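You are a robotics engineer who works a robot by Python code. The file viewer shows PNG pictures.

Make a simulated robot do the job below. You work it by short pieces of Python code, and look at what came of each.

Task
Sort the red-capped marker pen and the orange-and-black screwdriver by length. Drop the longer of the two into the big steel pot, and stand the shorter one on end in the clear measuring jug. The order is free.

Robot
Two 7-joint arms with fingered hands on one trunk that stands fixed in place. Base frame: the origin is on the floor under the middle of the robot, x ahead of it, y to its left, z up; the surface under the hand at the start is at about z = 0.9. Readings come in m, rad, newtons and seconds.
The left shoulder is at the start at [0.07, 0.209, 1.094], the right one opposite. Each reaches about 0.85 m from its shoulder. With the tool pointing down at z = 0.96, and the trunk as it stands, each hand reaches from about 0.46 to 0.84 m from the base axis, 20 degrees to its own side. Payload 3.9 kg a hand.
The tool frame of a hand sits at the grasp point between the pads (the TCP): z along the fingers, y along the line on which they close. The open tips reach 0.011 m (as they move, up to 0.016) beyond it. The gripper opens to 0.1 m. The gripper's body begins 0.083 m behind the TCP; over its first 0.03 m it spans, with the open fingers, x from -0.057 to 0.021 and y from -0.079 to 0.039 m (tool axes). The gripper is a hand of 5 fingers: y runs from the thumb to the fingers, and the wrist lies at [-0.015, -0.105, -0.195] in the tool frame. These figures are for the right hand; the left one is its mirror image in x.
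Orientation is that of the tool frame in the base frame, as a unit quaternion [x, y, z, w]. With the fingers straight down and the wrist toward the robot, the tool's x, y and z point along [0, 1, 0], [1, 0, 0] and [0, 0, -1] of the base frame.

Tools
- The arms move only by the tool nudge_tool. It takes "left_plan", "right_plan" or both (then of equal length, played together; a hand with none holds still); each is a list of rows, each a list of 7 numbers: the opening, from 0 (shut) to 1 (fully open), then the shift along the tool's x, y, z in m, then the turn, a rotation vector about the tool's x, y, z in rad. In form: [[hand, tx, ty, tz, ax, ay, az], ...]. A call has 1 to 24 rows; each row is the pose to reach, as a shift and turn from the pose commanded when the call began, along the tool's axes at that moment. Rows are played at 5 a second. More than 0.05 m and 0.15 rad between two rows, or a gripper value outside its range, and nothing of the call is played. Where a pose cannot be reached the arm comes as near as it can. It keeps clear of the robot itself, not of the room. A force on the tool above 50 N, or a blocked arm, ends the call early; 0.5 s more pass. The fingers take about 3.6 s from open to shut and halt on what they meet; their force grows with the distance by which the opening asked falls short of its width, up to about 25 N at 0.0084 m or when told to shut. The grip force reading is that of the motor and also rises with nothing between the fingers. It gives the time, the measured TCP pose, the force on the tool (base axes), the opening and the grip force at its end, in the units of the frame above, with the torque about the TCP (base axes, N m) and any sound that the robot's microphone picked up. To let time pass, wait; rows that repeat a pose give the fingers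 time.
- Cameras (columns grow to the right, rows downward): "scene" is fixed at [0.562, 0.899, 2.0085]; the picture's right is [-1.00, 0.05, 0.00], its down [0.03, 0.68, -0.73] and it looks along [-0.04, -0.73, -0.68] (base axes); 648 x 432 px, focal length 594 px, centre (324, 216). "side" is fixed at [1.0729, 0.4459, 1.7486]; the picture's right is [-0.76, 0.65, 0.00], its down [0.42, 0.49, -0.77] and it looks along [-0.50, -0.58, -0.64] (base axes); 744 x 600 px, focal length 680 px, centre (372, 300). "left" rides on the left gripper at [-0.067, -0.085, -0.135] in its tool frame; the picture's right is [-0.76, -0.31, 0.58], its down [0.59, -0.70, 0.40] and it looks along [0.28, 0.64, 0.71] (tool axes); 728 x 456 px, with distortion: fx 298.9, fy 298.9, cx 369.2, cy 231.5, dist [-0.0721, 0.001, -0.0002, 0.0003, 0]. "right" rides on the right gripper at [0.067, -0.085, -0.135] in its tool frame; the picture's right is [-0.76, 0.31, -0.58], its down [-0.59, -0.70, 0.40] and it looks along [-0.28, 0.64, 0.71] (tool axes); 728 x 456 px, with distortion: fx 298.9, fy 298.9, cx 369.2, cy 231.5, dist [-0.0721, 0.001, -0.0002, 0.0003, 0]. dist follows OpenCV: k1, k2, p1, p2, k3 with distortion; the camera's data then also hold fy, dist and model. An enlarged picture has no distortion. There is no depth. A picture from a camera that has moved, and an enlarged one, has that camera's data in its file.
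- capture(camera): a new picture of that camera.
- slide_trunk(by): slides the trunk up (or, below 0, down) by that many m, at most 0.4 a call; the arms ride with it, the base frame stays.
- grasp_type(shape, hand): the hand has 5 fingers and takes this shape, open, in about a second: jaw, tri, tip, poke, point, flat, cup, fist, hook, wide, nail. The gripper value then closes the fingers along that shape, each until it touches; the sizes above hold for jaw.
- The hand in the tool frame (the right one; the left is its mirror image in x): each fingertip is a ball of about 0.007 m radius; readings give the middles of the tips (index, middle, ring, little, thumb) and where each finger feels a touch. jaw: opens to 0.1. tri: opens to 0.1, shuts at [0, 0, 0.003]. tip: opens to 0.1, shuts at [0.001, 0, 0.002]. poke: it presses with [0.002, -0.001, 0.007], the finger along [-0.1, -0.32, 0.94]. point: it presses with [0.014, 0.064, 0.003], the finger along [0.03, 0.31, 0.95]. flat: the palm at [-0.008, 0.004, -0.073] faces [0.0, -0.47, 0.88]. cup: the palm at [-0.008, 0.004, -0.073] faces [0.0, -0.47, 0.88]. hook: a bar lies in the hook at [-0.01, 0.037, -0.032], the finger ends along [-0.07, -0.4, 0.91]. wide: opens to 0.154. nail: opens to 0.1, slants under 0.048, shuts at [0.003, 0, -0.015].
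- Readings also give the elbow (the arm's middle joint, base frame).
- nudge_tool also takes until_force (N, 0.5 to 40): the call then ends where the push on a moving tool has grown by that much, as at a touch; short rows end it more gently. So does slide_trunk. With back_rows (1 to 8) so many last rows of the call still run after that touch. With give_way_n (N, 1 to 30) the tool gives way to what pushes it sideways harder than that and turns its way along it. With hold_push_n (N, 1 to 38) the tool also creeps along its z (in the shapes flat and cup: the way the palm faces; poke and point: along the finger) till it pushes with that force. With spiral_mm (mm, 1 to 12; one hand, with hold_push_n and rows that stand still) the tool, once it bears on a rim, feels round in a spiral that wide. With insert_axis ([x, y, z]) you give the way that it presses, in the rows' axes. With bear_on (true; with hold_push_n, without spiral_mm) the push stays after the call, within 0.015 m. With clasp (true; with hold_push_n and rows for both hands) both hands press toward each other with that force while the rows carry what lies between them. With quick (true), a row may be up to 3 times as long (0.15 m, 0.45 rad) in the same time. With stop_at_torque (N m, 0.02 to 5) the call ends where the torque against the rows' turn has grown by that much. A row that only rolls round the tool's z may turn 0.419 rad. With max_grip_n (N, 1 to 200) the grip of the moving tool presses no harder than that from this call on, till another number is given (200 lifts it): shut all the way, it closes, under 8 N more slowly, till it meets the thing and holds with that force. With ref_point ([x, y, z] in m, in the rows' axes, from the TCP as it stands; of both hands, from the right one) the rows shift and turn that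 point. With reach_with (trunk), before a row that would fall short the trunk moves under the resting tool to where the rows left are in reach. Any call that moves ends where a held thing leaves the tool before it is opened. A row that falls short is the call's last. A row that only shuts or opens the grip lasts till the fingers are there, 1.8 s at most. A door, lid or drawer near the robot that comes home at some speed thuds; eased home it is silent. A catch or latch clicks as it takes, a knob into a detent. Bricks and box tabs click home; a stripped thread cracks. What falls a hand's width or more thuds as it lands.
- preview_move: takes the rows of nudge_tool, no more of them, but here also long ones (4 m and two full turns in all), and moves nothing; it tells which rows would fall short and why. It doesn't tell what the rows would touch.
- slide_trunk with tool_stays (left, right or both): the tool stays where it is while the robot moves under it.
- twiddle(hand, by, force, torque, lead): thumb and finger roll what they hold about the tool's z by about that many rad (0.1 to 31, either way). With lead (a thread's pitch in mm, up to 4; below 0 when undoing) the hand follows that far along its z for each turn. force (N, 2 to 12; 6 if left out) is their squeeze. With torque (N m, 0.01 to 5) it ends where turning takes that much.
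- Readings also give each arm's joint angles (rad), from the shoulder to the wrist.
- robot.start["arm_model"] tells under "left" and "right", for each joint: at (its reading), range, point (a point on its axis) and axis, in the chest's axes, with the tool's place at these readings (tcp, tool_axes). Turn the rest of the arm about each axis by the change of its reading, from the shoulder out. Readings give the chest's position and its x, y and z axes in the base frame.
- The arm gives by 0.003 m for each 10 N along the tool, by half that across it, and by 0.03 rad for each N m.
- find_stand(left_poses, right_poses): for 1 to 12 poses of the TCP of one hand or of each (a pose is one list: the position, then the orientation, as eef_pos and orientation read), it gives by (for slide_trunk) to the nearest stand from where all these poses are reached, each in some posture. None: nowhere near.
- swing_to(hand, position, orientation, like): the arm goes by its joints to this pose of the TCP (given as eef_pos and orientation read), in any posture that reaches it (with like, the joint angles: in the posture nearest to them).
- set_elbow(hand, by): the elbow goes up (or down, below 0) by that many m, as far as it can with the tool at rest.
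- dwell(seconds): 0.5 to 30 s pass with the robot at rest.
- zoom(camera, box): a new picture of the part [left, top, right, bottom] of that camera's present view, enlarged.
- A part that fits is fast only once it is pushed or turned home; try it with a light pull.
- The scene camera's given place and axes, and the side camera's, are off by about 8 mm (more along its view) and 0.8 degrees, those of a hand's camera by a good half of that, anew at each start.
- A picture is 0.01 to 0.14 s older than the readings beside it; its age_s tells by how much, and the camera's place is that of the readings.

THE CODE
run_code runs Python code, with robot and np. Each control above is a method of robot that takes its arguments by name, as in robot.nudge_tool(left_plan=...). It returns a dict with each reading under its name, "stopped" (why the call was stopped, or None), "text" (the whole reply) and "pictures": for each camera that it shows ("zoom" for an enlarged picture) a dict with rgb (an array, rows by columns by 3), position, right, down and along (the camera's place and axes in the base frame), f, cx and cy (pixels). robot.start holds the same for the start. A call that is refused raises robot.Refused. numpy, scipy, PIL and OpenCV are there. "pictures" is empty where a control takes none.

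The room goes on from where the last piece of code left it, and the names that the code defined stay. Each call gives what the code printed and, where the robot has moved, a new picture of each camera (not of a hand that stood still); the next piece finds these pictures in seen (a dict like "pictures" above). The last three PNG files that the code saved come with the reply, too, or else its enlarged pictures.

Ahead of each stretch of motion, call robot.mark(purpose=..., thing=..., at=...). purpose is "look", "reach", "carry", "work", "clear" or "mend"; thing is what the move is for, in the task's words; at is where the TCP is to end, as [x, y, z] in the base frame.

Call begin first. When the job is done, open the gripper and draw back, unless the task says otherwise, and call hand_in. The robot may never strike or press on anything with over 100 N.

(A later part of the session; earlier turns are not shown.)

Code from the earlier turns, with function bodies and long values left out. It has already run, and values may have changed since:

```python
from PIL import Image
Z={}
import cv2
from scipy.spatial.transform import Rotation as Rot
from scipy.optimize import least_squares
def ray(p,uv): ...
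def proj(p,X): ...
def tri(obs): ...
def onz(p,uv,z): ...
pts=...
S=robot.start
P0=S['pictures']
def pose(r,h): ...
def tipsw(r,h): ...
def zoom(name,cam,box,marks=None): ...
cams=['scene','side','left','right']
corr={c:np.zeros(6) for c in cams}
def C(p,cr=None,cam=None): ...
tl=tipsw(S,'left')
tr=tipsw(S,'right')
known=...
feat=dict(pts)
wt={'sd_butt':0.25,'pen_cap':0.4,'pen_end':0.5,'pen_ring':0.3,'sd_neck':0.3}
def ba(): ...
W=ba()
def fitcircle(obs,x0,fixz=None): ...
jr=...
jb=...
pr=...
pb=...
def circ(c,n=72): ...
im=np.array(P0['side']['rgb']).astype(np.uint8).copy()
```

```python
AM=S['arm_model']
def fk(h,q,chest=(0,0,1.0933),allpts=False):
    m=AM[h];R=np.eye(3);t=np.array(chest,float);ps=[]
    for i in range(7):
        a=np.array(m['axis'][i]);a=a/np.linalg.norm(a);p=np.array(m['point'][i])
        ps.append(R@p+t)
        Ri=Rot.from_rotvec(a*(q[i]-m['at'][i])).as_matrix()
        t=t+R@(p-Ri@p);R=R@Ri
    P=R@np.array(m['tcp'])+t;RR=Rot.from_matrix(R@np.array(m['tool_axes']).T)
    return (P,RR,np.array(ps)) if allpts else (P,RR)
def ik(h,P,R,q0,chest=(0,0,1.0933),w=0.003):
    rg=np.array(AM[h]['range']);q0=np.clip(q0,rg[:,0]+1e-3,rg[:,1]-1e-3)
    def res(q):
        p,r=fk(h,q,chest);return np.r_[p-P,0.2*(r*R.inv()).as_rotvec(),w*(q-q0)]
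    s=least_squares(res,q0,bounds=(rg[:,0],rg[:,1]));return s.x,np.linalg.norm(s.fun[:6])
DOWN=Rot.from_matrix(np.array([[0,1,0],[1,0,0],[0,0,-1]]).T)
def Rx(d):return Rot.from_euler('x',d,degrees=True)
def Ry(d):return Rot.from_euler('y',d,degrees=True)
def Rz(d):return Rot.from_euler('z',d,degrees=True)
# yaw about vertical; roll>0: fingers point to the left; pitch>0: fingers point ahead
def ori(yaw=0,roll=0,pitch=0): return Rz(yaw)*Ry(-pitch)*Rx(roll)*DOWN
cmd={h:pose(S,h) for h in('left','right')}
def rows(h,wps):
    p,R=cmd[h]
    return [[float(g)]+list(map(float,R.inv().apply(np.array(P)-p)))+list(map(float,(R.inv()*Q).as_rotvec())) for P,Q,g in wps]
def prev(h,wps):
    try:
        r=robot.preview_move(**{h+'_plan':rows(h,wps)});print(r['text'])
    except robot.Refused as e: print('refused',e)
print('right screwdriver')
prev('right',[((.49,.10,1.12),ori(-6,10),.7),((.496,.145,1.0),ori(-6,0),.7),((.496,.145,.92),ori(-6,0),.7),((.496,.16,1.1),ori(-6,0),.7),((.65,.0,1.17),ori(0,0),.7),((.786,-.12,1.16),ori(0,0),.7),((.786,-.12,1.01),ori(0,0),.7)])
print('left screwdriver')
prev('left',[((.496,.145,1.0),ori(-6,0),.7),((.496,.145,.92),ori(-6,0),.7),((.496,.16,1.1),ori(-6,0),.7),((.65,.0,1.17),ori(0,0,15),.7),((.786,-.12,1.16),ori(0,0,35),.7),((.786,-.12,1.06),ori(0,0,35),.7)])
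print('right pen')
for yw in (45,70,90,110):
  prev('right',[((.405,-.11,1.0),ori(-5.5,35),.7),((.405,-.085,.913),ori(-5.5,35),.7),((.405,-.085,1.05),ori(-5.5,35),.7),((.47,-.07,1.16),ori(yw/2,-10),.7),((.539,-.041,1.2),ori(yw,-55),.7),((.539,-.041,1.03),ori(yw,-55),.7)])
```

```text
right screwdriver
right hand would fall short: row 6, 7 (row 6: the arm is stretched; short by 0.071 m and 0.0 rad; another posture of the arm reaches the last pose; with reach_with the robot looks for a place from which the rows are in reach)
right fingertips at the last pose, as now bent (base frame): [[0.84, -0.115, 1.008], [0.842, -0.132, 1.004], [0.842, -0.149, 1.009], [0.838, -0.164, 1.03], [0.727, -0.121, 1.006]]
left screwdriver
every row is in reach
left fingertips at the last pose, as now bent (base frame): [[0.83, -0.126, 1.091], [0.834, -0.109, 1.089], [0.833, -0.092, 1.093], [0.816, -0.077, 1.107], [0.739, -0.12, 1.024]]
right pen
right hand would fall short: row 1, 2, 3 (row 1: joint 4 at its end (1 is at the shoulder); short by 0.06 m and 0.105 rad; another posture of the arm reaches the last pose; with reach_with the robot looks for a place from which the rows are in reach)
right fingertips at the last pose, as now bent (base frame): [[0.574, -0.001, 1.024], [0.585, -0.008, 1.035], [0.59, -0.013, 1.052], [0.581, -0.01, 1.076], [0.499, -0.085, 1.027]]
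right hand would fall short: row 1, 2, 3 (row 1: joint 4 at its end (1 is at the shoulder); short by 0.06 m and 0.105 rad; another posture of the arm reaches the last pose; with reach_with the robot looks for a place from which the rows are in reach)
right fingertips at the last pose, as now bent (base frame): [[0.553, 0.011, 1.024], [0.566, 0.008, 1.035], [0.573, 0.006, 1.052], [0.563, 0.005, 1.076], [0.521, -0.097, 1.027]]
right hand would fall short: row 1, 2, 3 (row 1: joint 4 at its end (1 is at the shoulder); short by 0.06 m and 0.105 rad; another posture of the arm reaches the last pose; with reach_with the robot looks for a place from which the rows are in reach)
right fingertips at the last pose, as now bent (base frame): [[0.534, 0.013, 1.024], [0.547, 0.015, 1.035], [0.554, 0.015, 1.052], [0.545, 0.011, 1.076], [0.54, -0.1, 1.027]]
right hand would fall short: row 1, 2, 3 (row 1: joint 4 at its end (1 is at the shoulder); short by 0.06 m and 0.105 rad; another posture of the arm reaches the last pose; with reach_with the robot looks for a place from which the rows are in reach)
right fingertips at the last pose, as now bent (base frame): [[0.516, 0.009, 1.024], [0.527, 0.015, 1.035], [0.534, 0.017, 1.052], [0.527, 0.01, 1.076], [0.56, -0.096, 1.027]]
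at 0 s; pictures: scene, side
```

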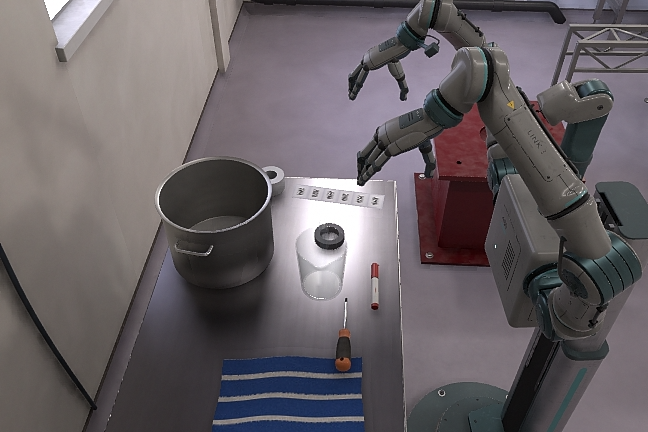

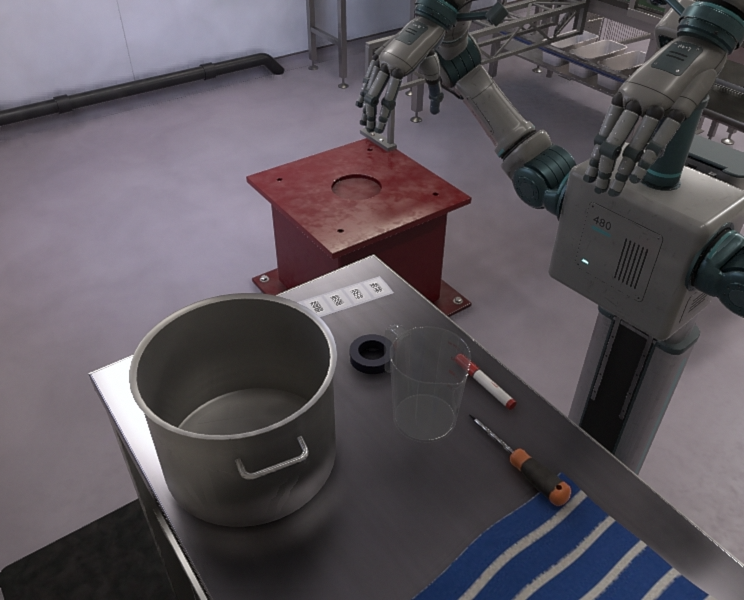

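```python
q0={h:np.array(S[h+'_joint angles']) for h in('left','right')}
for q4 in (0.035,0.3,0.5,0.7,2.2,2.4,2.513):
    q=q0['right'].copy();q[3]=q4;_,_,ps=fk('right',q,allpts=True);print(q4,np.linalg.norm(ps[5]-ps[1]))
# coarse sphere model of the right hand (tool frame)
def seg(a,b,r,n=6): return [np.r_[np.array(a)+(np.array(b)-a)*t,r] for t in np.linspace(0,1,n)]
def handmodel(h,half=0.04):
    s=[]
    for x,z in((.008,0),(-.011,.004),(-.03,0),(-.047,-.02)):
        s+=seg((x,half,z),(x,half+.005,-.04),.011,4)+seg((x,half+.005,-.04),(x,.022,-.078),.012,4)
    s+=seg((0,-half,.003),(.002,-.047,-.04),.012,4)+seg((.002,-.047,-.04),(.002,-.035,-.095),.017,4)
    for x in(.005,-.015,-.038): s+=seg((x,.018,-.082),(x*.7-.004,-.05,-.135),.021)
    s+=seg((-.015,-.068,-.148),(-.015,-.105,-.195),.047,4)
    s+=[np.r_[.071,-.094,-.145,.028]]
    s=np.array(s)
    if h=='left': s[:,0]*=-1
    return s
POT=np.array([.7865,-.165]);JUG=np.array([.5388,-.041])
def potclear(Pw,r):
    rho=np.linalg.norm(Pw[:,:2]-POT,axis=1);dz=np.maximum(Pw[:,2]-1.104,0)
    return np.hypot(rho-.129,dz)-.007-r
from scipy.optimize import minimize
for h in('left','right'):
  hm=handmodel(h,.04);sg=1 if h=='left' else -1
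  sdm=np.array(seg((.045,0,0),(-.035,0,0),.017)+seg((-.035,0,0),(-.145,0,0.008),.004))
  for sz in(0.9,1.0,1.094,1.19):
    sh=np.array([.07,.2087*sg,sz])
    def cons(x):
        R=ori(*(x[3:]*100));P=x[:3]
        a=potclear(P+R.apply(hm[:,:3]),hm[:,3])-.02
        Q=P+R.apply(sdm[:,:3]);b=.122-.02-np.linalg.norm(Q[:,:2]-POT,axis=1)-sdm[:,3]
        w=P+R.apply([.015*sg,-.105,-.195])
        return np.r_[a,b,Q[:,2]-.93,.605-np.linalg.norm(w-sh)]
    s=minimize(lambda x:x[2]+0.03*(x[3:]**2).sum(),[.77,-.13,1.12,0,0,.3],constraints={'type':'ineq','fun':cons},method='SLSQP')
    print(h,sz,s.x,cons(s.x).min())
```

```text
0.035 0.6259657699965786
0.3 0.6269137393597614
0.5 0.6203896464837367
0.7 0.6077058812885459
2.2 0.33918973566070887
2.4 0.28543433966705056
2.513 0.2539326940769736
left 0.9 [ 0.7591 -0.1295  1.1385  0.2949 -0.6175  0.2799] -1.2385879780141273e-08
left 1.0 [ 0.7848 -0.1253  1.1056  0.102  -0.2739  0.3735] -2.536138044018088e-08
left 1.094 [ 0.792  -0.1231  1.1037 -0.     -0.2273  0.3802] -2.4854157169851288e-09
left 1.19 [ 0.792  -0.1231  1.1037  0.     -0.2273  0.3802] -9.640968579027742e-12
right 0.9 [ 0.7689 -0.1266  1.0798 -0.1005  0.208   0.2232] -1.888145491069082e-07
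right 1.0 [ 0.7698 -0.1232  1.0479 -0.093   0.1841  0.0645] -3.783599610701627e-09
right 1.094 [ 0.7815 -0.1234  1.0252 -0.0596  0.1428  0.0224] -1.9353790237097712e-08
right 1.19 [ 0.7849 -0.1235  1.0141 -0.0594  0.1379  0.0007] -1.5728907145490245e-08
at 0 s; pictures: none, as the robot has not moved
```

```python
from scipy.spatial.transform import Slerp
def track(h,wps,q,start=None):
    P,R=start or cmd[h];cz=1.0933
    for Pn,Rn,czn in wps:
        Pn=np.array(Pn);sl=Slerp([0,1],Rot.concatenate([R,Rn]))
        for t in np.linspace(0,1,6)[1:]:
            ch=(0,0,cz+(czn-cz)*t);q,e=ik(h,P+(Pn-P)*t,sl(t),q,ch)
        P,R,cz=Pn,Rn,czn
        ps=fk(h,q,ch,True)[2];print(Pn,'q',np.round(q,2),'e %.4f'%e,'elbow',np.round(ps[3],2),'wrist',np.round(ps[5],2))
    return q
c0=1.0933;c1=.87
track('right',[((.47,.06,1.12),ori(0,10),c0),((.496,.145,1.0),ori(-6,0),c0),((.496,.145,.92),ori(-6,0),c0),((.51,.15,1.07),ori(-6,0),c0),((.65,.0,1.16),ori(-6,5),c0),((.772,-.123,1.15),ori(-6,14,14),c0),((.78,-.123,1.02),ori(-6,14,2),c0),
 ((.76,-.123,1.14),ori(-6,14,14),c0),((.55,-.14,1.14),ori(-6,25),c0),((.55,-.14,1.14),ori(-6,25),c1),((.405,-.11,1.0),ori(-5.5,35),c1),((.405,-.085,.913),ori(-5.5,35),c1),((.405,-.085,1.05),ori(-5.5,35),c1),((.539,-.041,1.19),ori(60,-55),c1),((.539,-.041,1.03),ori(60,-55),c1)],q0['right'])
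prev('right',[((.47,.06,1.12),ori(0,10),.7),((.496,.145,1.0),ori(-6,0),.7),((.496,.145,.92),ori(-6,0),.7),((.51,.15,1.07),ori(-6,0),.7),((.65,.0,1.16),ori(-6,5,5),.7),((.772,-.123,1.15),ori(-6,10,16),.7),((.78,-.123,1.07),ori(-6,14,7),.7),((.78,-.123,1.015),ori(-6,14,2),.7)])
# handle and pen diameters
for nm,a,b,z in(('sc1',(249,335),(296,337),.92),('sc1',(254,295),(292,296),.918),('sc1',(359,140),(381,140),.913),('sc1',(358,80),(381,80),.913),('l1',(560,154),(574,189),.913),('l1',(440,206),(453,236),.913)):
    print(nm,onz(C(nm),a,z),onz(C(nm),b,z),np.linalg.norm(onz(C(nm),a,z)-onz(C(nm),b,z)))
zoom('pen_l','left',[605,275,675,320]);zoom('pen_r','right',[80,265,145,315]);zoom('pen_sc','scene',[345,255,405,315])
```

```text
[0.47 0.06 1.12] q [ 2.56  0.41  1.21  1.84 -0.91 -1.36  1.82] e 0.0000 elbow [ 0.23 -0.3   1.32] wrist [0.36 0.01 1.31]
[0.496 0.145 1.   ] q [ 2.4  -0.08  1.09  1.57 -0.98 -1.36  2.02] e 0.0000 elbow [ 0.27 -0.16  1.29] wrist [0.39 0.14 1.19]
[0.496 0.145 0.92 ] q [ 2.31 -0.15  1.    1.62 -1.14 -1.23  2.14] e 0.0000 elbow [ 0.29 -0.14  1.27] wrist [0.39 0.14 1.11]
[0.51 0.15 1.07] q [ 2.43 -0.07  1.16  1.4  -0.84 -1.5   1.9 ] e 0.0000 elbow [ 0.26 -0.16  1.3 ] wrist [0.4  0.15 1.26]
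[0.65 0.   1.16] q [ 2.29  0.19  1.19  1.05 -0.87 -1.52  1.39] e 0.0000 elbow [ 0.29 -0.24  1.27] wrist [ 0.54 -0.02  1.35]
[ 0.772 -0.123  1.15 ] q [ 2.1   0.39  1.21  0.89 -1.14 -1.05  0.99] e 0.0000 elbow [ 0.31 -0.29  1.22] wrist [ 0.62 -0.17  1.3 ]
[ 0.78  -0.123  1.02 ] q [ 1.89  0.32  1.21  0.75 -1.05 -1.08  0.91] e 0.0000 elbow [ 0.34 -0.27  1.17] wrist [ 0.66 -0.17  1.2 ]
[ 0.76  -0.123  1.14 ] q [ 2.13  0.45  1.18  1.02 -1.19 -1.03  1.06] e 0.0000 elbow [ 0.31 -0.31  1.23] wrist [ 0.61 -0.17  1.29]
[ 0.55 -0.14  1.14] q [ 2.47  1.01  1.14  1.85 -0.99 -1.28  1.45] e 0.0000 elbow [ 0.19 -0.44  1.22] wrist [ 0.44 -0.22  1.31]
[ 0.55 -0.14  1.14] q [ 2.6   0.57  1.29  1.04 -0.48 -1.8   1.35] e 0.0000 elbow [ 0.21 -0.34  1.09] wrist [ 0.44 -0.22  1.31]
[ 0.405 -0.11   1.   ] q [ 2.76  1.21  1.26  2.13 -0.71 -1.49  1.76] e 0.0000 elbow [ 0.13 -0.47  0.99] wrist [ 0.29 -0.22  1.15]
[ 0.405 -0.085  0.913] q [ 2.67  1.29  1.19  2.37 -0.98 -1.3   1.84] e 0.0000 elbow [ 0.13 -0.48  0.96] wrist [ 0.29 -0.2   1.06]
[ 0.405 -0.085  1.05 ] q [ 2.79  1.05  1.31  1.97 -0.61 -1.53  1.79] e 0.0000 elbow [ 0.14 -0.44  1.03] wrist [ 0.29 -0.2   1.2 ]
[ 0.539 -0.041  1.19 ] q [ 2.55  0.37  1.6   1.2  -1.03 -1.66  0.04] e 0.0000 elbow [ 0.22 -0.29  1.1 ] wrist [ 0.36 -0.06  1.31]
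[ 0.539 -0.041  1.03 ] q [ 2.43  0.64  1.48  1.83 -1.31 -1.45  0.34] e 0.0000 elbow [ 0.23 -0.36  1.06] wrist [ 0.36 -0.06  1.15]
every row is in reach
right fingertips at the last pose, as now bent (base frame): [[0.834, -0.124, 1.017], [0.835, -0.139, 1.009], [0.833, -0.157, 1.009], [0.827, -0.176, 1.025], [0.722, -0.117, 1.009]]
sc1 [0.5153 0.1649 0.92  ] [0.4825 0.1677 0.92  ] 0.03286598719557997
sc1 [0.51   0.1302 0.918 ] [0.4829 0.1321 0.918 ] 0.027124410207448466
sc1 [ 0.4211 -0.0135  0.913 ] [ 0.4041 -0.0129  0.913 ] 0.01703149531675161
sc1 [ 0.4161 -0.0752  0.913 ] [ 0.3978 -0.0745  0.913 ] 0.018371792744138804
l1 [ 0.4143 -0.0785  0.913 ] [ 0.3969 -0.0692  0.913 ] 0.01964805374609739
l1 [ 0.4215 -0.0134  0.913 ] [ 0.4055 -0.0066  0.913 ] 0.017355901456709868
at 0 s; pictures: scene, side, pen_l.png, pen_r.png, pen_sc.png
```

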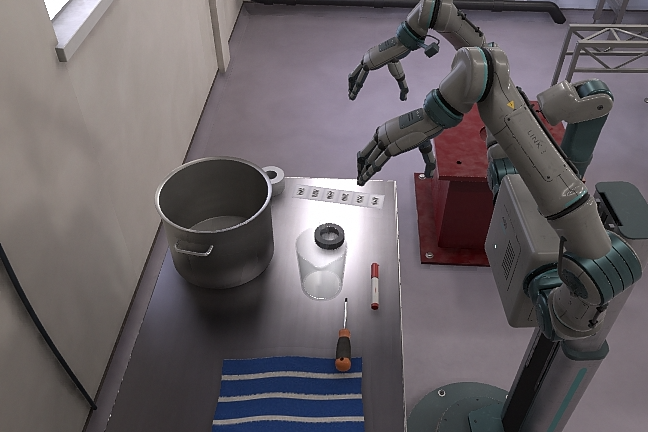

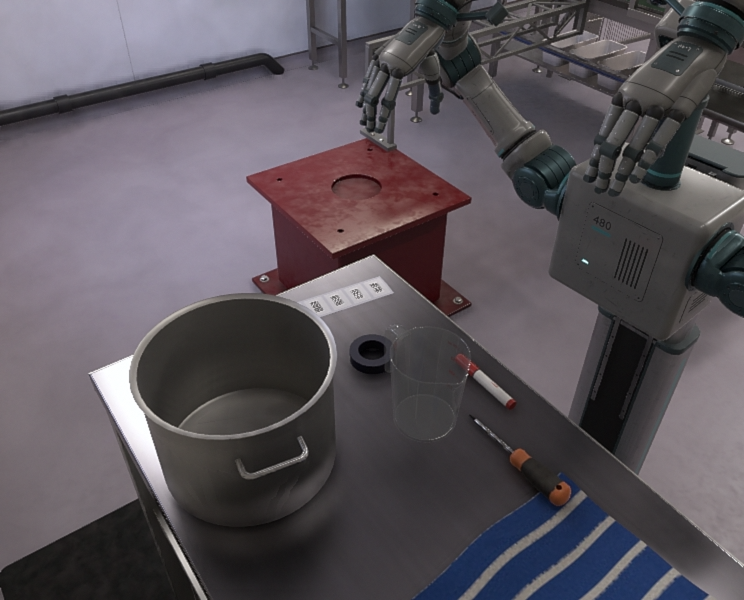

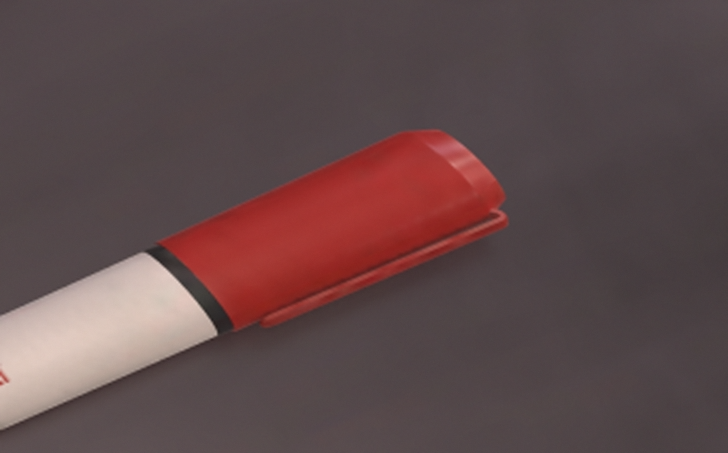

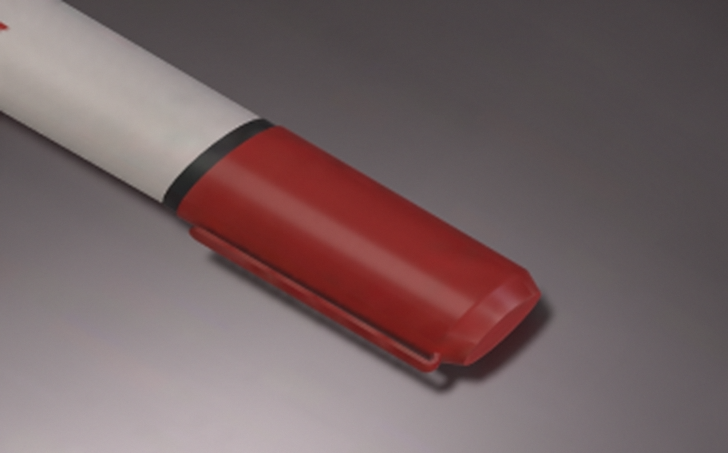

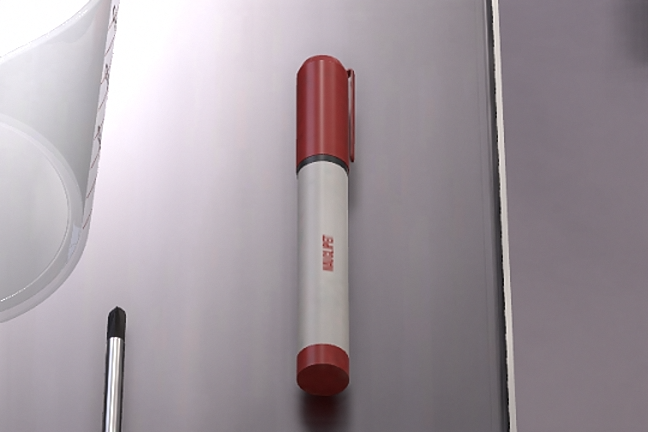

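```python
from scipy.interpolate import PchipInterpolator
from scipy.spatial.transform import RotationSpline
grip={'left':1.0,'right':1.0}
def path(h,wps,step=0.04,astep=0.12,n=None,ease=True):
    P0_,R0=cmd[h]
    Ps=np.array([P0_]+[w[0] for w in wps],float);Rs=Rot.concatenate([R0]+[w[1] for w in wps]);gs=[grip[h]]+[w[2] for w in wps]
    d=[max(np.linalg.norm(Ps[i+1]-Ps[i])/step,(Rs[i].inv()*Rs[i+1]).magnitude()/astep,1e-3) for i in range(len(wps))]
    s=np.r_[0,np.cumsum(d)]
    fp=PchipInterpolator(s,Ps);fr=RotationSpline(s,Rs) if len(wps)>1 else Slerp(s,Rs)
    N=n or int(np.ceil(s[-1]+(2 if ease else 0)))
    v=np.ones(N)
    if ease and N>=4: v[0]=.4;v[1]=.8;v[-1]=.3;v[-2]=.65
    t=np.minimum(np.cumsum(v)/v.sum()*s[-1],s[-1])
    return [(fp(x),fr(x),float(np.interp(x,s,gs))) for x in t]
def jugclear(Pw,r):
    rho=np.linalg.norm(Pw[:,:2]-JUG,axis=1);dz=np.maximum(Pw[:,2]-1.047,0)
    Rw=.049+(.058-.049)*np.clip((Pw[:,2]-.905)/.142,0,1)
    a=np.hypot(rho-Rw,dz)-.002-r
    b=np.linalg.norm(Pw-[.542,.027,1.04],axis=1)-.012-r
    c=np.linalg.norm(Pw-[.531,-.125,1.015],axis=1)-.025-r
    return np.minimum(a,np.minimum(b,c))
def check(pl,model):
    print('jug',np.round([jugclear(P+R.apply(model[:,:3]),model[:,3]).min() for P,R,g in pl],3))
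    print('pot',np.round([potclear(P+R.apply(model[:,:3]),model[:,3]).min() for P,R,g in pl],3))
def go(h,pl,**kw):
    global last
    r=robot.nudge_tool(**{h+'_plan':rows(h,pl)},**kw);last=r
    if r['stopped']: cmd[h]=pose(r,h)
    else: cmd[h]=(np.array(pl[-1][0],float),pl[-1][1])
    grip[h]=pl[-1][2]
    print('\n'.join(l for l in r['text'].split('\n') if not l.startswith('left' if h=='right' else 'right')))
    p,R=pose(r,h);print('stopped',r['stopped'],'err',p-pl[-1][0],(R*pl[-1][1].inv()).as_rotvec())
    return r
pl=path('right',[((.445,-.06,1.16),ori(-2,5),.8),((.483,.10,1.075),ori(-5,2),.65),((.496,.146,.985),ori(-5.6),.65)])
print(len(pl));check(pl,handmodel('right',.05))
m=handmodel('right',.05)
assert min(jugclear(P+R.apply(m[:,:3]),m[:,3]).min() for P,R,g in pl)>.02
robot.mark(purpose='reach',thing='orange-and-black screwdriver',at=[.496,.146,.92])
r=go('right',pl)
```

```text
16
jug [0.269 0.243 0.212 0.18  0.15  0.122 0.099 0.083 0.067 0.052 0.038 0.03
 0.027 0.032 0.039 0.044]
pot [0.26  0.242 0.219 0.2   0.185 0.172 0.164 0.161 0.161 0.164 0.172 0.18
 0.19  0.198 0.203 0.205]
t: 3.7
right_eef_pos: [0.4943, 0.1441, 0.9835]
right_orientation: [0.738, 0.674, -0.001, -0.001]
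right_contact_force: [1.1, -0.8, -0.8]
right_ft_torque: [0.01, 0.03, 0.01]
right_width: 0.0652
right_grasp_force: 0.1
right_shape: jaw
right_fingertips: [[0.0052, 0.0408, 0.0038], [-0.011, 0.0403, 0.0038], [-0.0266, 0.0396, -0.001], [-0.0425, 0.0409, -0.0145], [0.0004, -0.0398, 0.0032]]
right_joint angles: [2.225, -0.01, 1.22, 1.599, -1.126, -1.513, 2.122]
right_elbow: [0.3043, -0.1763, 1.2637]
right joints allow a turn about the tool's z of: [0.524, -2.793]
trunk travel left (down, up): [-0.736, 0.104]
chest position: [-0.0008, -0.0001, 1.0931]
chest axes: [[1.0, 0.0, 0.0], [0.0, 1.0, 0.0], [0.0, 0.0, 1.0]]
stopped None err [-0.0017 -0.0019 -0.0015] [0.0001 0.0028 0.0071]
at 4 s; pictures: scene, right, side
```

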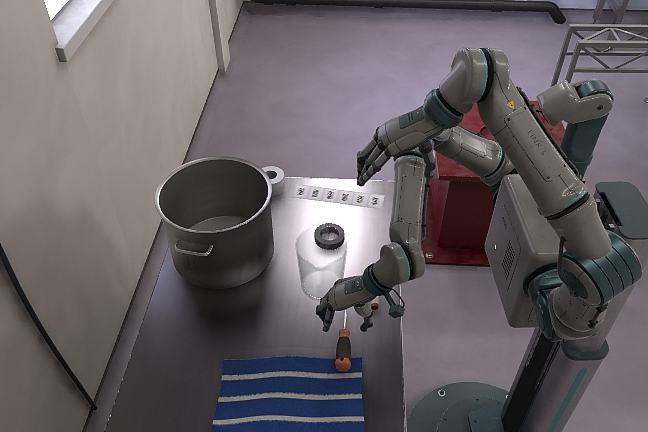

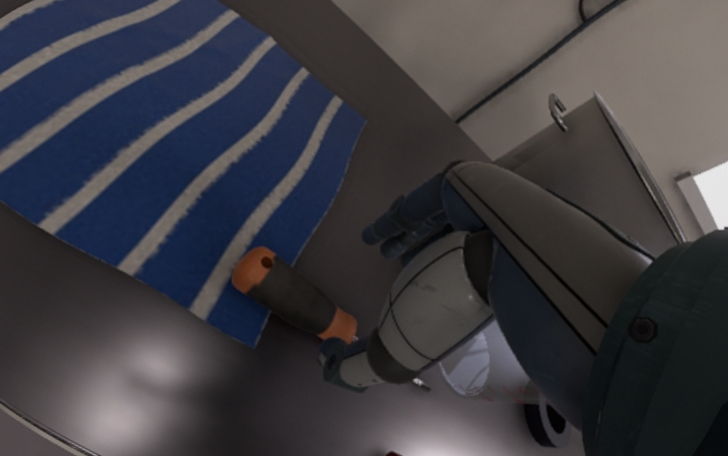

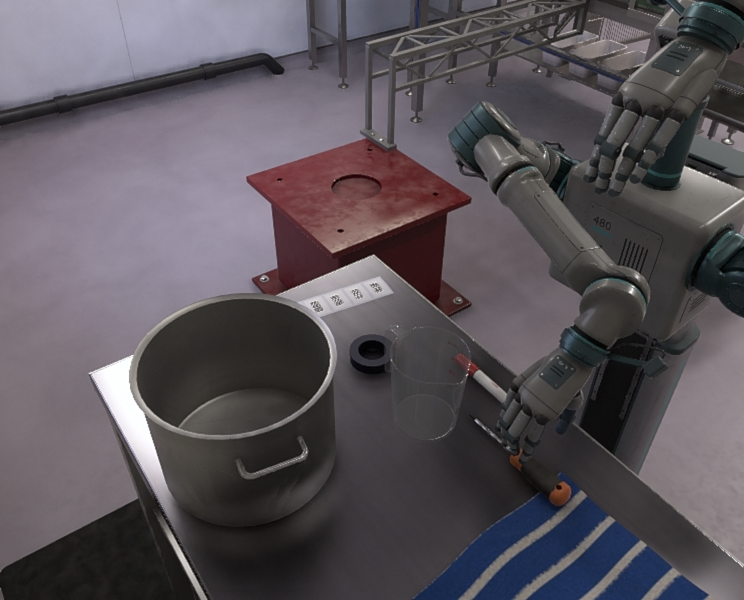

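```python
def zoom(name,cam,box,marks=None):
    r=robot.zoom(camera=cam,box=[int(b) for b in box]); p=r['pictures']['zoom']; Z[name]=p; p['cam']=cam
    im=np.array(p['rgb']).astype(np.uint8).copy()
    if marks is not None:
        for X in marks:
            u,v=proj(C(p),X); cv2.circle(im,(int(round(u)),int(round(v))),2,(0,255,0),-1)
            print(name,np.round([u,v],1))
    Image.fromarray(im).save(name+'.png')
t1=tipsw(last,'right')
zoom('g_r','right',[210,90,440,400],[W['sd_hole'],W['cl1'],W['cl2'],W['sd_tip'],t1[0],t1[4]])
zoom('g_sc','scene',[300,275,410,380],t1)
zoom('g_sd','side',[470,400,600,515],t1)
```

```text
g_r [291.1 247. ]
g_r [271.9 368.9]
g_r [429.3  49.7]
g_r [520.3 431. ]
g_r [431.6 209.8]
g_r [375.3 373.8]
g_sc [204.8 226.3]
g_sc [207.5 200.6]
g_sc [210.3 170.7]
g_sc [209.4 130.3]
g_sc [362.1 224.5]
g_sd [314.  316.4]
g_sd [271.5 274.7]
g_sd [234.4 223.8]
g_sd [195.7 155.5]
g_sd [511.5 163.1]
at 4 s; pictures: g_r.png, g_sc.png, g_sd.png
```

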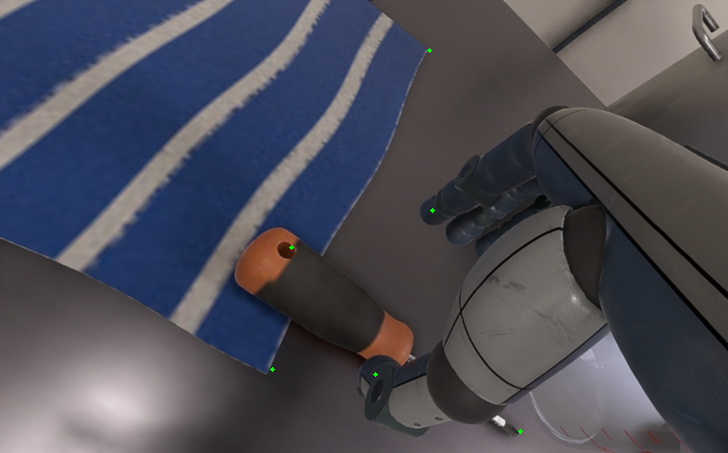

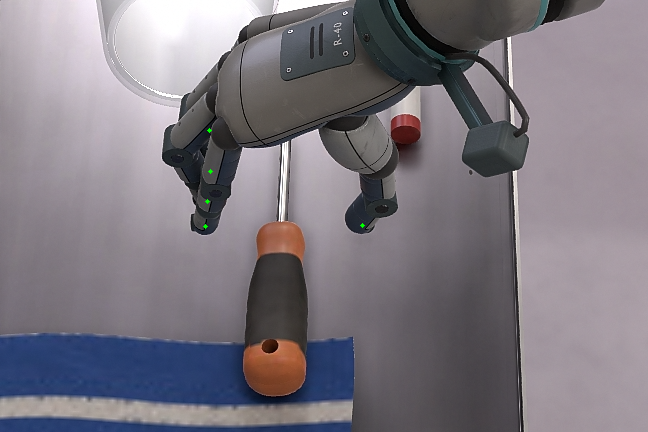

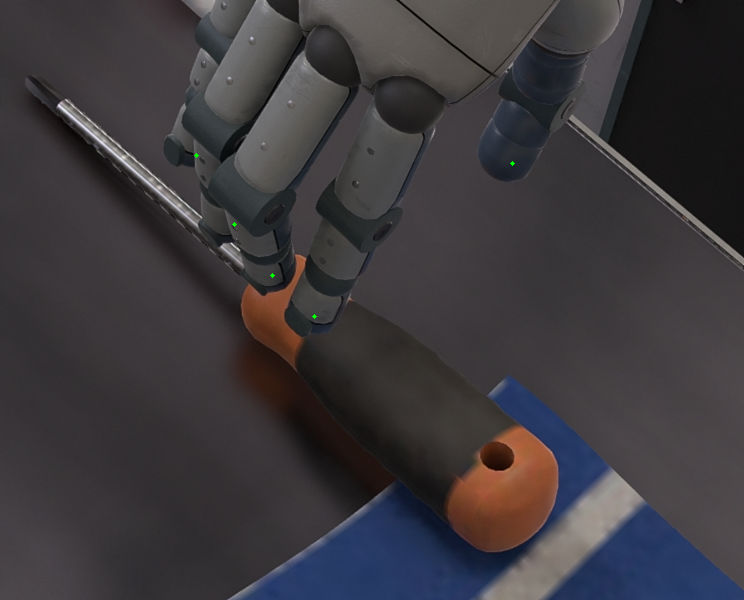

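```python
known+=[('g_sc',(360,220),t1[4]),('g_sc',(206,222),t1[0]),('g_sd',(504,157),t1[4]),('g_sd',(312,312),t1[0]),('g_r',(435,210),t1[0])]
feat['sd_hole']=feat['sd_hole']+[('g_r',(286,249))]
feat['cl1']=feat['cl1']+[('g_r',(268,374))]
feat['cl2']=feat['cl2']+[('g_r',(427,51))]
feat['sd_tip']=feat['sd_tip']+[('g_r',(520,436))]
W=ba()
zt=W['cl1'][2]
a=onz(C('g_sc'),(247,295),zt+.015);b=onz(C('g_sc'),(307,298),zt+.015);print(a,b,(a+b)/2)
a=onz(C('g_sc'),(252,270),zt+.014);b=onz(C('g_sc'),(305,273),zt+.014);print(a,b,(a+b)/2)
```

```text
scene [-0.0015 -0.0062 -0.0041 -0.005  -0.0109 -0.0098]
side [-0.0026  0.001   0.0011 -0.0024  0.0074 -0.0032]
left [-0.0011  0.0017  0.015  -0.0052 -0.0052 -0.0018]
right [ 0.0049  0.0005 -0.0043 -0.0024 -0.0018 -0.0035]
table 0.9034109852108897 0.0014258982761541983 cost 44.04047197333257
sd_tip [0.4808 0.0025 0.9055] [0.0009 0.0005 0.0007 0.0011 0.0009] [0.0008 0.0009 0.0012]
sd_neck [0.4903 0.1025 0.9138] [0.0006 0.0001 0.0009 0.0007] [0.0014 0.0015 0.0025]
sd_butt [0.5003 0.2046 0.9207] [0.0009 0.0027 0.0022 0.0048] [0.0018 0.0018 0.003 ]
sd_hole [0.5029 0.1913 0.934 ] [0.0005 0.0005 0.0005 0.0004 0.0006] [0.0007 0.0008 0.0013]
pen_end [0.4162 0.0386 0.9119] [0.0002 0.0011 0.0001 0.0012] [0.001  0.0011 0.0018]
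pen_cap [ 0.4036 -0.0955  0.9116] [0.0011 0.0006 0.0021 0.0012] [0.0013 0.0014 0.0022]
pen_ring [ 0.4079 -0.0492  0.9128] [0.0005 0.0014 0.0009 0.001 ] [0.0014 0.0017 0.0027]
pen_logo [ 0.411  -0.007   0.9192] [0.0001 0.0007 0.0006 0.0003] [0.0008 0.0009 0.0012]
T_b1 [ 0.3499 -0.3648  0.9039] [0.0004 0.0002 0.0006] [0.0011 0.0013 0.0015]
T_b2 [ 0.3632 -0.3067  0.9035] [0.0004 0.0002 0.0001 0.0004] [0.001  0.0012 0.0014]
T_b3 [ 0.5997 -0.4228  0.9042] [0.0014 0.0012 0.0001] [0.0012 0.0015 0.0015]
T_b4 [ 0.6151 -0.3671  0.9021] [0.0002 0.0004 0.0004] [0.0011 0.0013 0.0015]
corner [ 0.3102 -0.4289  0.902 ] [0.0002 0.0001 0.0002] [0.0013 0.0016 0.0019]
cl1 [0.457  0.167  0.9028] [0.0009 0.0007 0.0005 0.0008 0.0004] [0.0008 0.0008 0.0013]
cl2 [0.7586 0.1623 0.9013] [0.0007 0.0001 0.0002 0.0005] [0.001  0.001  0.0014]
tape [ 0.5124 -0.1986  0.9219] [0.0014 0.0008 0.0009 0.0029] [0.0009 0.0011 0.0014]
roll [ 0.6713 -0.4122  0.9494] [0.0005 0.0009 0.0011] [0.0013 0.0016 0.0019]
[0.5121 0.1485 0.9178] [0.4803 0.1515 0.9178] [0.4962 0.15   0.9178]
[0.5086 0.132  0.9168] [0.4802 0.1349 0.9168] [0.4944 0.1335 0.9168]
at 4 s; pictures: none, as the robot has not moved
```

```python
G=np.array([.4968,.150,.9192])
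pl=path('right',[(G,ori(-5.8),.55)],step=.016)
pl+=[(G,ori(-5.8),0.0)]*2
robot.mark(purpose='reach',thing='orange-and-black screwdriver',at=list(map(float,G)))
r=go('right',pl,max_grip_n=15)
zoom('h_r','right',[210,130,470,380]);zoom('h_sc','scene',[300,285,410,390])
```

```text
t: 8.4
right_eef_pos: [0.4942, 0.1502, 0.9182]
right_orientation: [0.742, 0.671, 0.0, -0.002]
right_contact_force: [-0.7, 0.0, -0.2]
right_mean force: [0.31, -0.06, 0.02]
right_ft_torque: [-0.03, 0.0, 0.03]
right_width: 0.0174
right_grasp_force: 15.0
right_shape: jaw
right_fingertips: [[0.0071, 0.0097, 0.0028], [-0.0127, 0.0092, 0.004], [-0.0262, 0.0082, 0.0], [-0.0429, 0.004, -0.0125], [0.0012, -0.0304, 0.0034]]
right_touch: [[0.0075, 0.0052, 0.0024], [-0.0114, 0.0043, 0.0048], [-0.028, 0.0024, 0.0012], -, [0.0013, -0.0255, 0.0021]]
right_joint angles: [2.142, -0.07, 1.129, 1.614, -1.255, -1.415, 2.204]
right_elbow: [0.3176, -0.1651, 1.2359]
right joints allow a turn about the tool's z of: [0.524, -2.793]
trunk travel left (down, up): [-0.736, 0.104]
chest position: [-0.0007, -0.0002, 1.0935]
chest axes: [[1.0, 0.0, -0.0001], [0.0, 1.0, 0.0001], [0.0001, -0.0001, 1.0]]
stopped None err [-0.0026  0.0002 -0.001 ] [0.003  0.0027 0.0008]
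at 8 s; pictures: scene, right, side, h_r.png, h_sc.png
```

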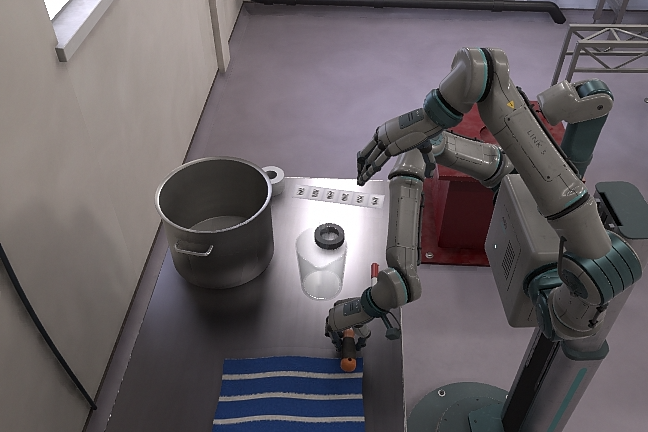

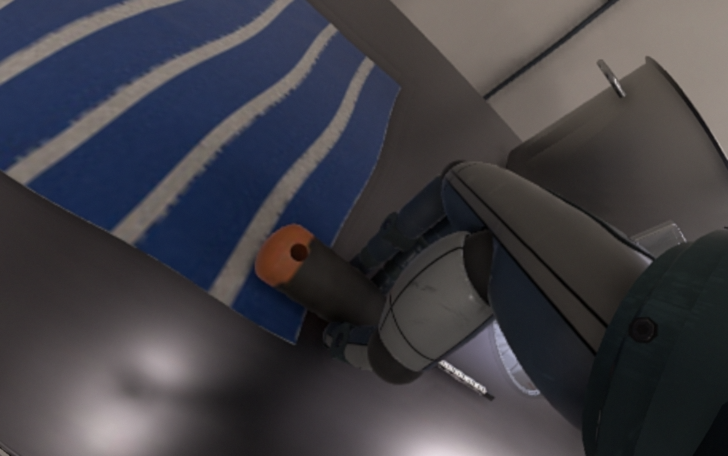

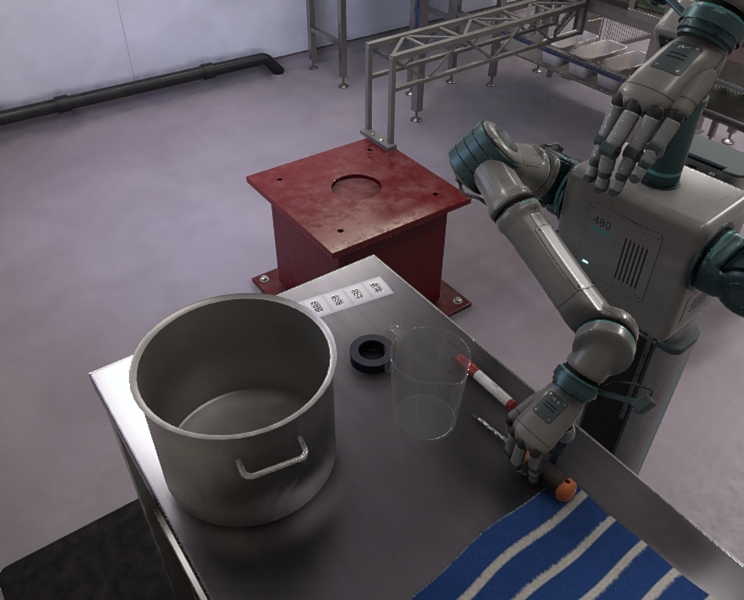

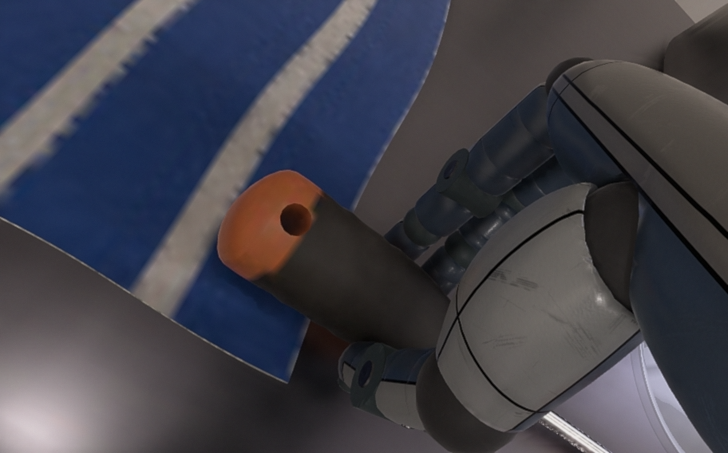

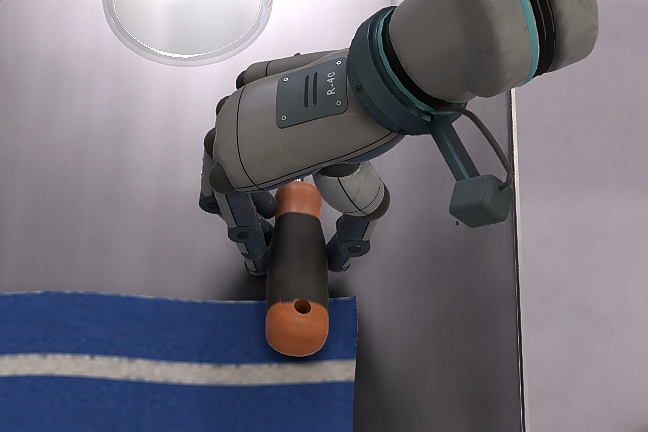

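```python
def Cs(c): return C(seen[c],cam=c)
def intool(X,h='right'):
    p,R=pose(last,h);return R.inv().apply(X-p)
tip,e=tri([(Cs('right'),(494,399)),(Cs('side'),(472,414))]);print(tip,e,intool(tip))
hole,e=tri([(C('h_r'),(295,219)),(C('h_sc'),(302,306))]);print(hole,e,intool(hole))
jr=fitcircle([('sd2',[(206,205),(345,89),(542,212),(250,123),(480,127),(240,275),(330,318)]),
 ('sc2',[(211,162),(428,165),(250,107),(310,86),(226,205),(412,205)]),
 ('l2',[(320,77),(482,195),(200,125),(420,101),(440,275),(340,328)]),
 ('r1',[(582,163),(520,91),(540,217),(480,228),(560,121)])],[.53,-.04,1.05,.06])
Z['side0']=dict(P0['side'],cam='side')
pr=fitcircle([('sc3',[(155,160),(330,44),(471,135),(290,252),(200,84)]),
 ('l3',[(141,258),(400,61),(484,125),(220,321)]),('side0',[(129,378),(338,350),(243,293),(222,439)]),
 ('p_r',[(236,120),(315,48),(549,260),(465,334)])],[.8,-.12,1.12,.13])
POT=pr[:2];JUG=jr[:2]
sdm=np.array(seg((.040,-.012,0),(-.035,-.007,.004),.017)+seg((-.035,-.007,.004),intool(tip),.004,10))
pl=path('right',[((.494,.160,.99),ori(-5.8),0),((.508,.155,1.075),ori(-5.8,0,1),0),((.575,.085,1.135),ori(-6,0,6),0),((.69,-.035,1.165),ori(-6,3,12),0),((.783,-.120,1.14),ori(-6,10,16),0)],step=.032)
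print(len(pl));check(pl,handmodel('right',.02));check(pl,sdm)
print(np.array([P+R.apply([-.015,-.105,-.195]) for P,R,g in pl]).round(3))
prev('right',pl)
```

```text
[0.4743 0.0039 0.9035] [0.0003 0.0003] [-0.1476 -0.0051  0.0144]
[0.4857 0.1936 0.9348] [0.0008 0.0008] [ 0.0424 -0.0128 -0.0164]
[ 0.538  -0.0405  1.0453  0.0595] 0.0017732719732556704
[ 0.7867 -0.1634  1.1041  0.1363] 0.0018230090220144879
20
jug [0.063 0.063 0.065 0.065 0.069 0.077 0.079 0.078 0.084 0.085 0.091 0.096
 0.103 0.111 0.122 0.135 0.146 0.156 0.165 0.169]
pot [0.232 0.237 0.239 0.237 0.232 0.225 0.209 0.184 0.156 0.131 0.108 0.083
 0.063 0.049 0.043 0.033 0.031 0.044 0.055 0.058]
jug [0.022 0.025 0.024 0.02  0.013 0.014 0.033 0.052 0.064 0.072 0.08  0.087
 0.097 0.11  0.124 0.139 0.154 0.17  0.181 0.186]
pot [0.215 0.218 0.219 0.217 0.211 0.203 0.184 0.156 0.126 0.1   0.075 0.053
 0.036 0.029 0.03  0.03  0.029 0.028 0.022 0.018]
[[ 0.39   0.148  1.127]
 [ 0.388  0.153  1.151]
 [ 0.388  0.156  1.182]
 [ 0.39   0.155  1.215]
 [ 0.394  0.153  1.247]
 [ 0.4    0.15   1.271]
 [ 0.41   0.138  1.29 ]
 [ 0.425  0.117  1.304]
 [ 0.442  0.093  1.315]
 [ 0.458  0.072  1.321]
 [ 0.474  0.05   1.326]
 [ 0.492  0.027  1.33 ]
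 [ 0.51   0.002  1.333]
 [ 0.529 -0.023  1.334]
 [ 0.548 -0.049  1.332]
 [ 0.567 -0.075  1.327]
 [ 0.586 -0.101  1.318]
 [ 0.606 -0.128  1.307]
 [ 0.619 -0.145  1.298]
 [ 0.626 -0.152  1.293]]
every row is in reach
right fingertips at the last pose, as now bent (base frame): [[0.793, -0.114, 1.14], [0.791, -0.133, 1.135], [0.788, -0.148, 1.136], [0.78, -0.165, 1.144], [0.753, -0.116, 1.127]]
at 8 s; pictures: scene, side
```

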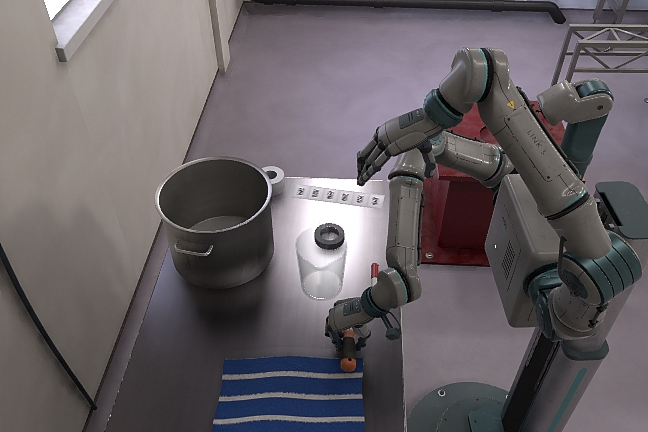

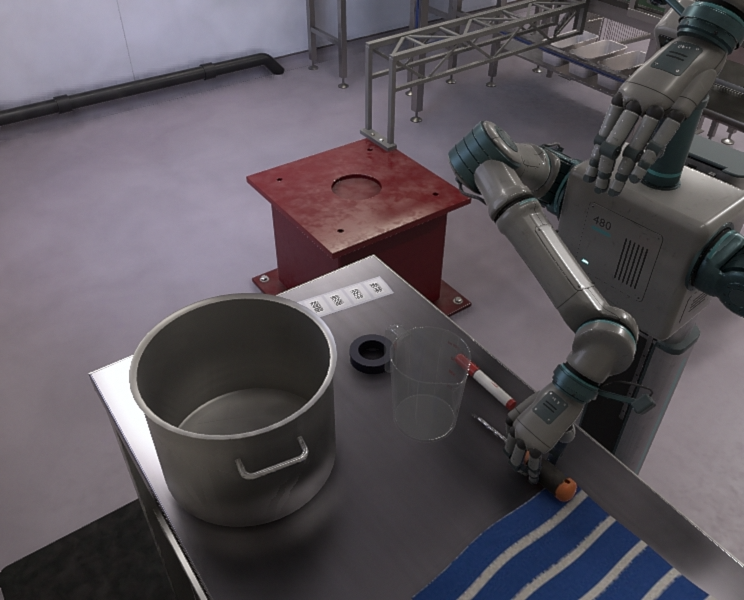

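```python
pl=path('right',[((.496,.166,.99),ori(-5.8),0),((.508,.168,1.07),ori(-5.8,0,3),0),((.585,.09,1.125),ori(-6,0,11),0),((.70,-.03,1.165),ori(-6,2,15),0),((.788,-.115,1.135),ori(-6,10,16),0)],step=.032)
print(len(pl));check(pl,handmodel('right',.02));check(pl,sdm)
print(np.round([np.linalg.norm(P+R.apply([-.015,-.105,-.195])-tl,axis=1).min() for P,R,g in pl],3))
assert min(potclear(P+R.apply(sdm[:,:3]),sdm[:,3]).min() for P,R,g in pl)>.017
robot.mark(purpose='carry',thing='orange-and-black screwdriver',at=[.785,-.118,1.01])
r=go('right',pl)
zoom('i_sd','side',[100,130,400,470]);zoom('i_sc','scene',[140,70,320,250])
```

```text
20
jug [0.063 0.066 0.07  0.072 0.078 0.086 0.085 0.079 0.082 0.081 0.088 0.095
 0.104 0.114 0.126 0.139 0.147 0.156 0.164 0.168]
pot [0.233 0.238 0.241 0.241 0.239 0.234 0.216 0.187 0.155 0.128 0.105 0.081
 0.062 0.05  0.044 0.033 0.029 0.041 0.052 0.055]
jug [0.022 0.025 0.027 0.024 0.019 0.018 0.026 0.041 0.056 0.063 0.074 0.086
 0.099 0.113 0.129 0.144 0.158 0.173 0.183 0.187]
pot [0.214 0.218 0.221 0.219 0.215 0.207 0.186 0.154 0.121 0.092 0.066 0.045
 0.032 0.031 0.031 0.03  0.027 0.024 0.026 0.023]
[0.255 0.232 0.203 0.172 0.143 0.126 0.113 0.107 0.096 0.09  0.09  0.1
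 0.119 0.144 0.174 0.207 0.243 0.28  0.304 0.316]
t: 12.7
right_eef_pos: [0.787, -0.1159, 1.1328]
right_orientation: [0.724, 0.67, 0.157, 0.046]
right_contact_force: [-0.7, 0.1, -0.6]
right_ft_torque: [0.0, 0.0, 0.0]
right_width: 0.0149
right_grasp_force: 14.9
right_shape: jaw
right_fingertips: [[0.007, 0.0091, 0.0023], [-0.0112, 0.0076, 0.0042], [-0.0262, 0.0082, 0.0], [-0.0428, 0.0039, -0.0131], [0.0001, -0.0317, 0.0032]]
right_touch: [[0.0068, 0.0049, 0.0028], [-0.0096, 0.0043, 0.0055], [-0.0277, 0.0023, 0.0003], -, [0.001, -0.0266, 0.0023]]
right_joint angles: [1.998, 0.342, 1.354, 0.843, -1.354, -1.098, 1.028]
right_elbow: [0.3277, -0.2768, 1.2052]
right joints allow a turn about the tool's z of: [0.698, -0.698]
trunk travel left (down, up): [-0.736, 0.104]
chest position: [-0.0002, 0.0, 1.0927]
chest axes: [[1.0, 0.0, -0.0001], [0.0, 1.0, 0.0], [0.0001, 0.0, 1.0]]
stopped None err [-0.001  -0.0009 -0.0022] [-0.0013 -0.0013  0.0024]
at 13 s; pictures: scene, right, side, i_sd.png, i_sc.png
```

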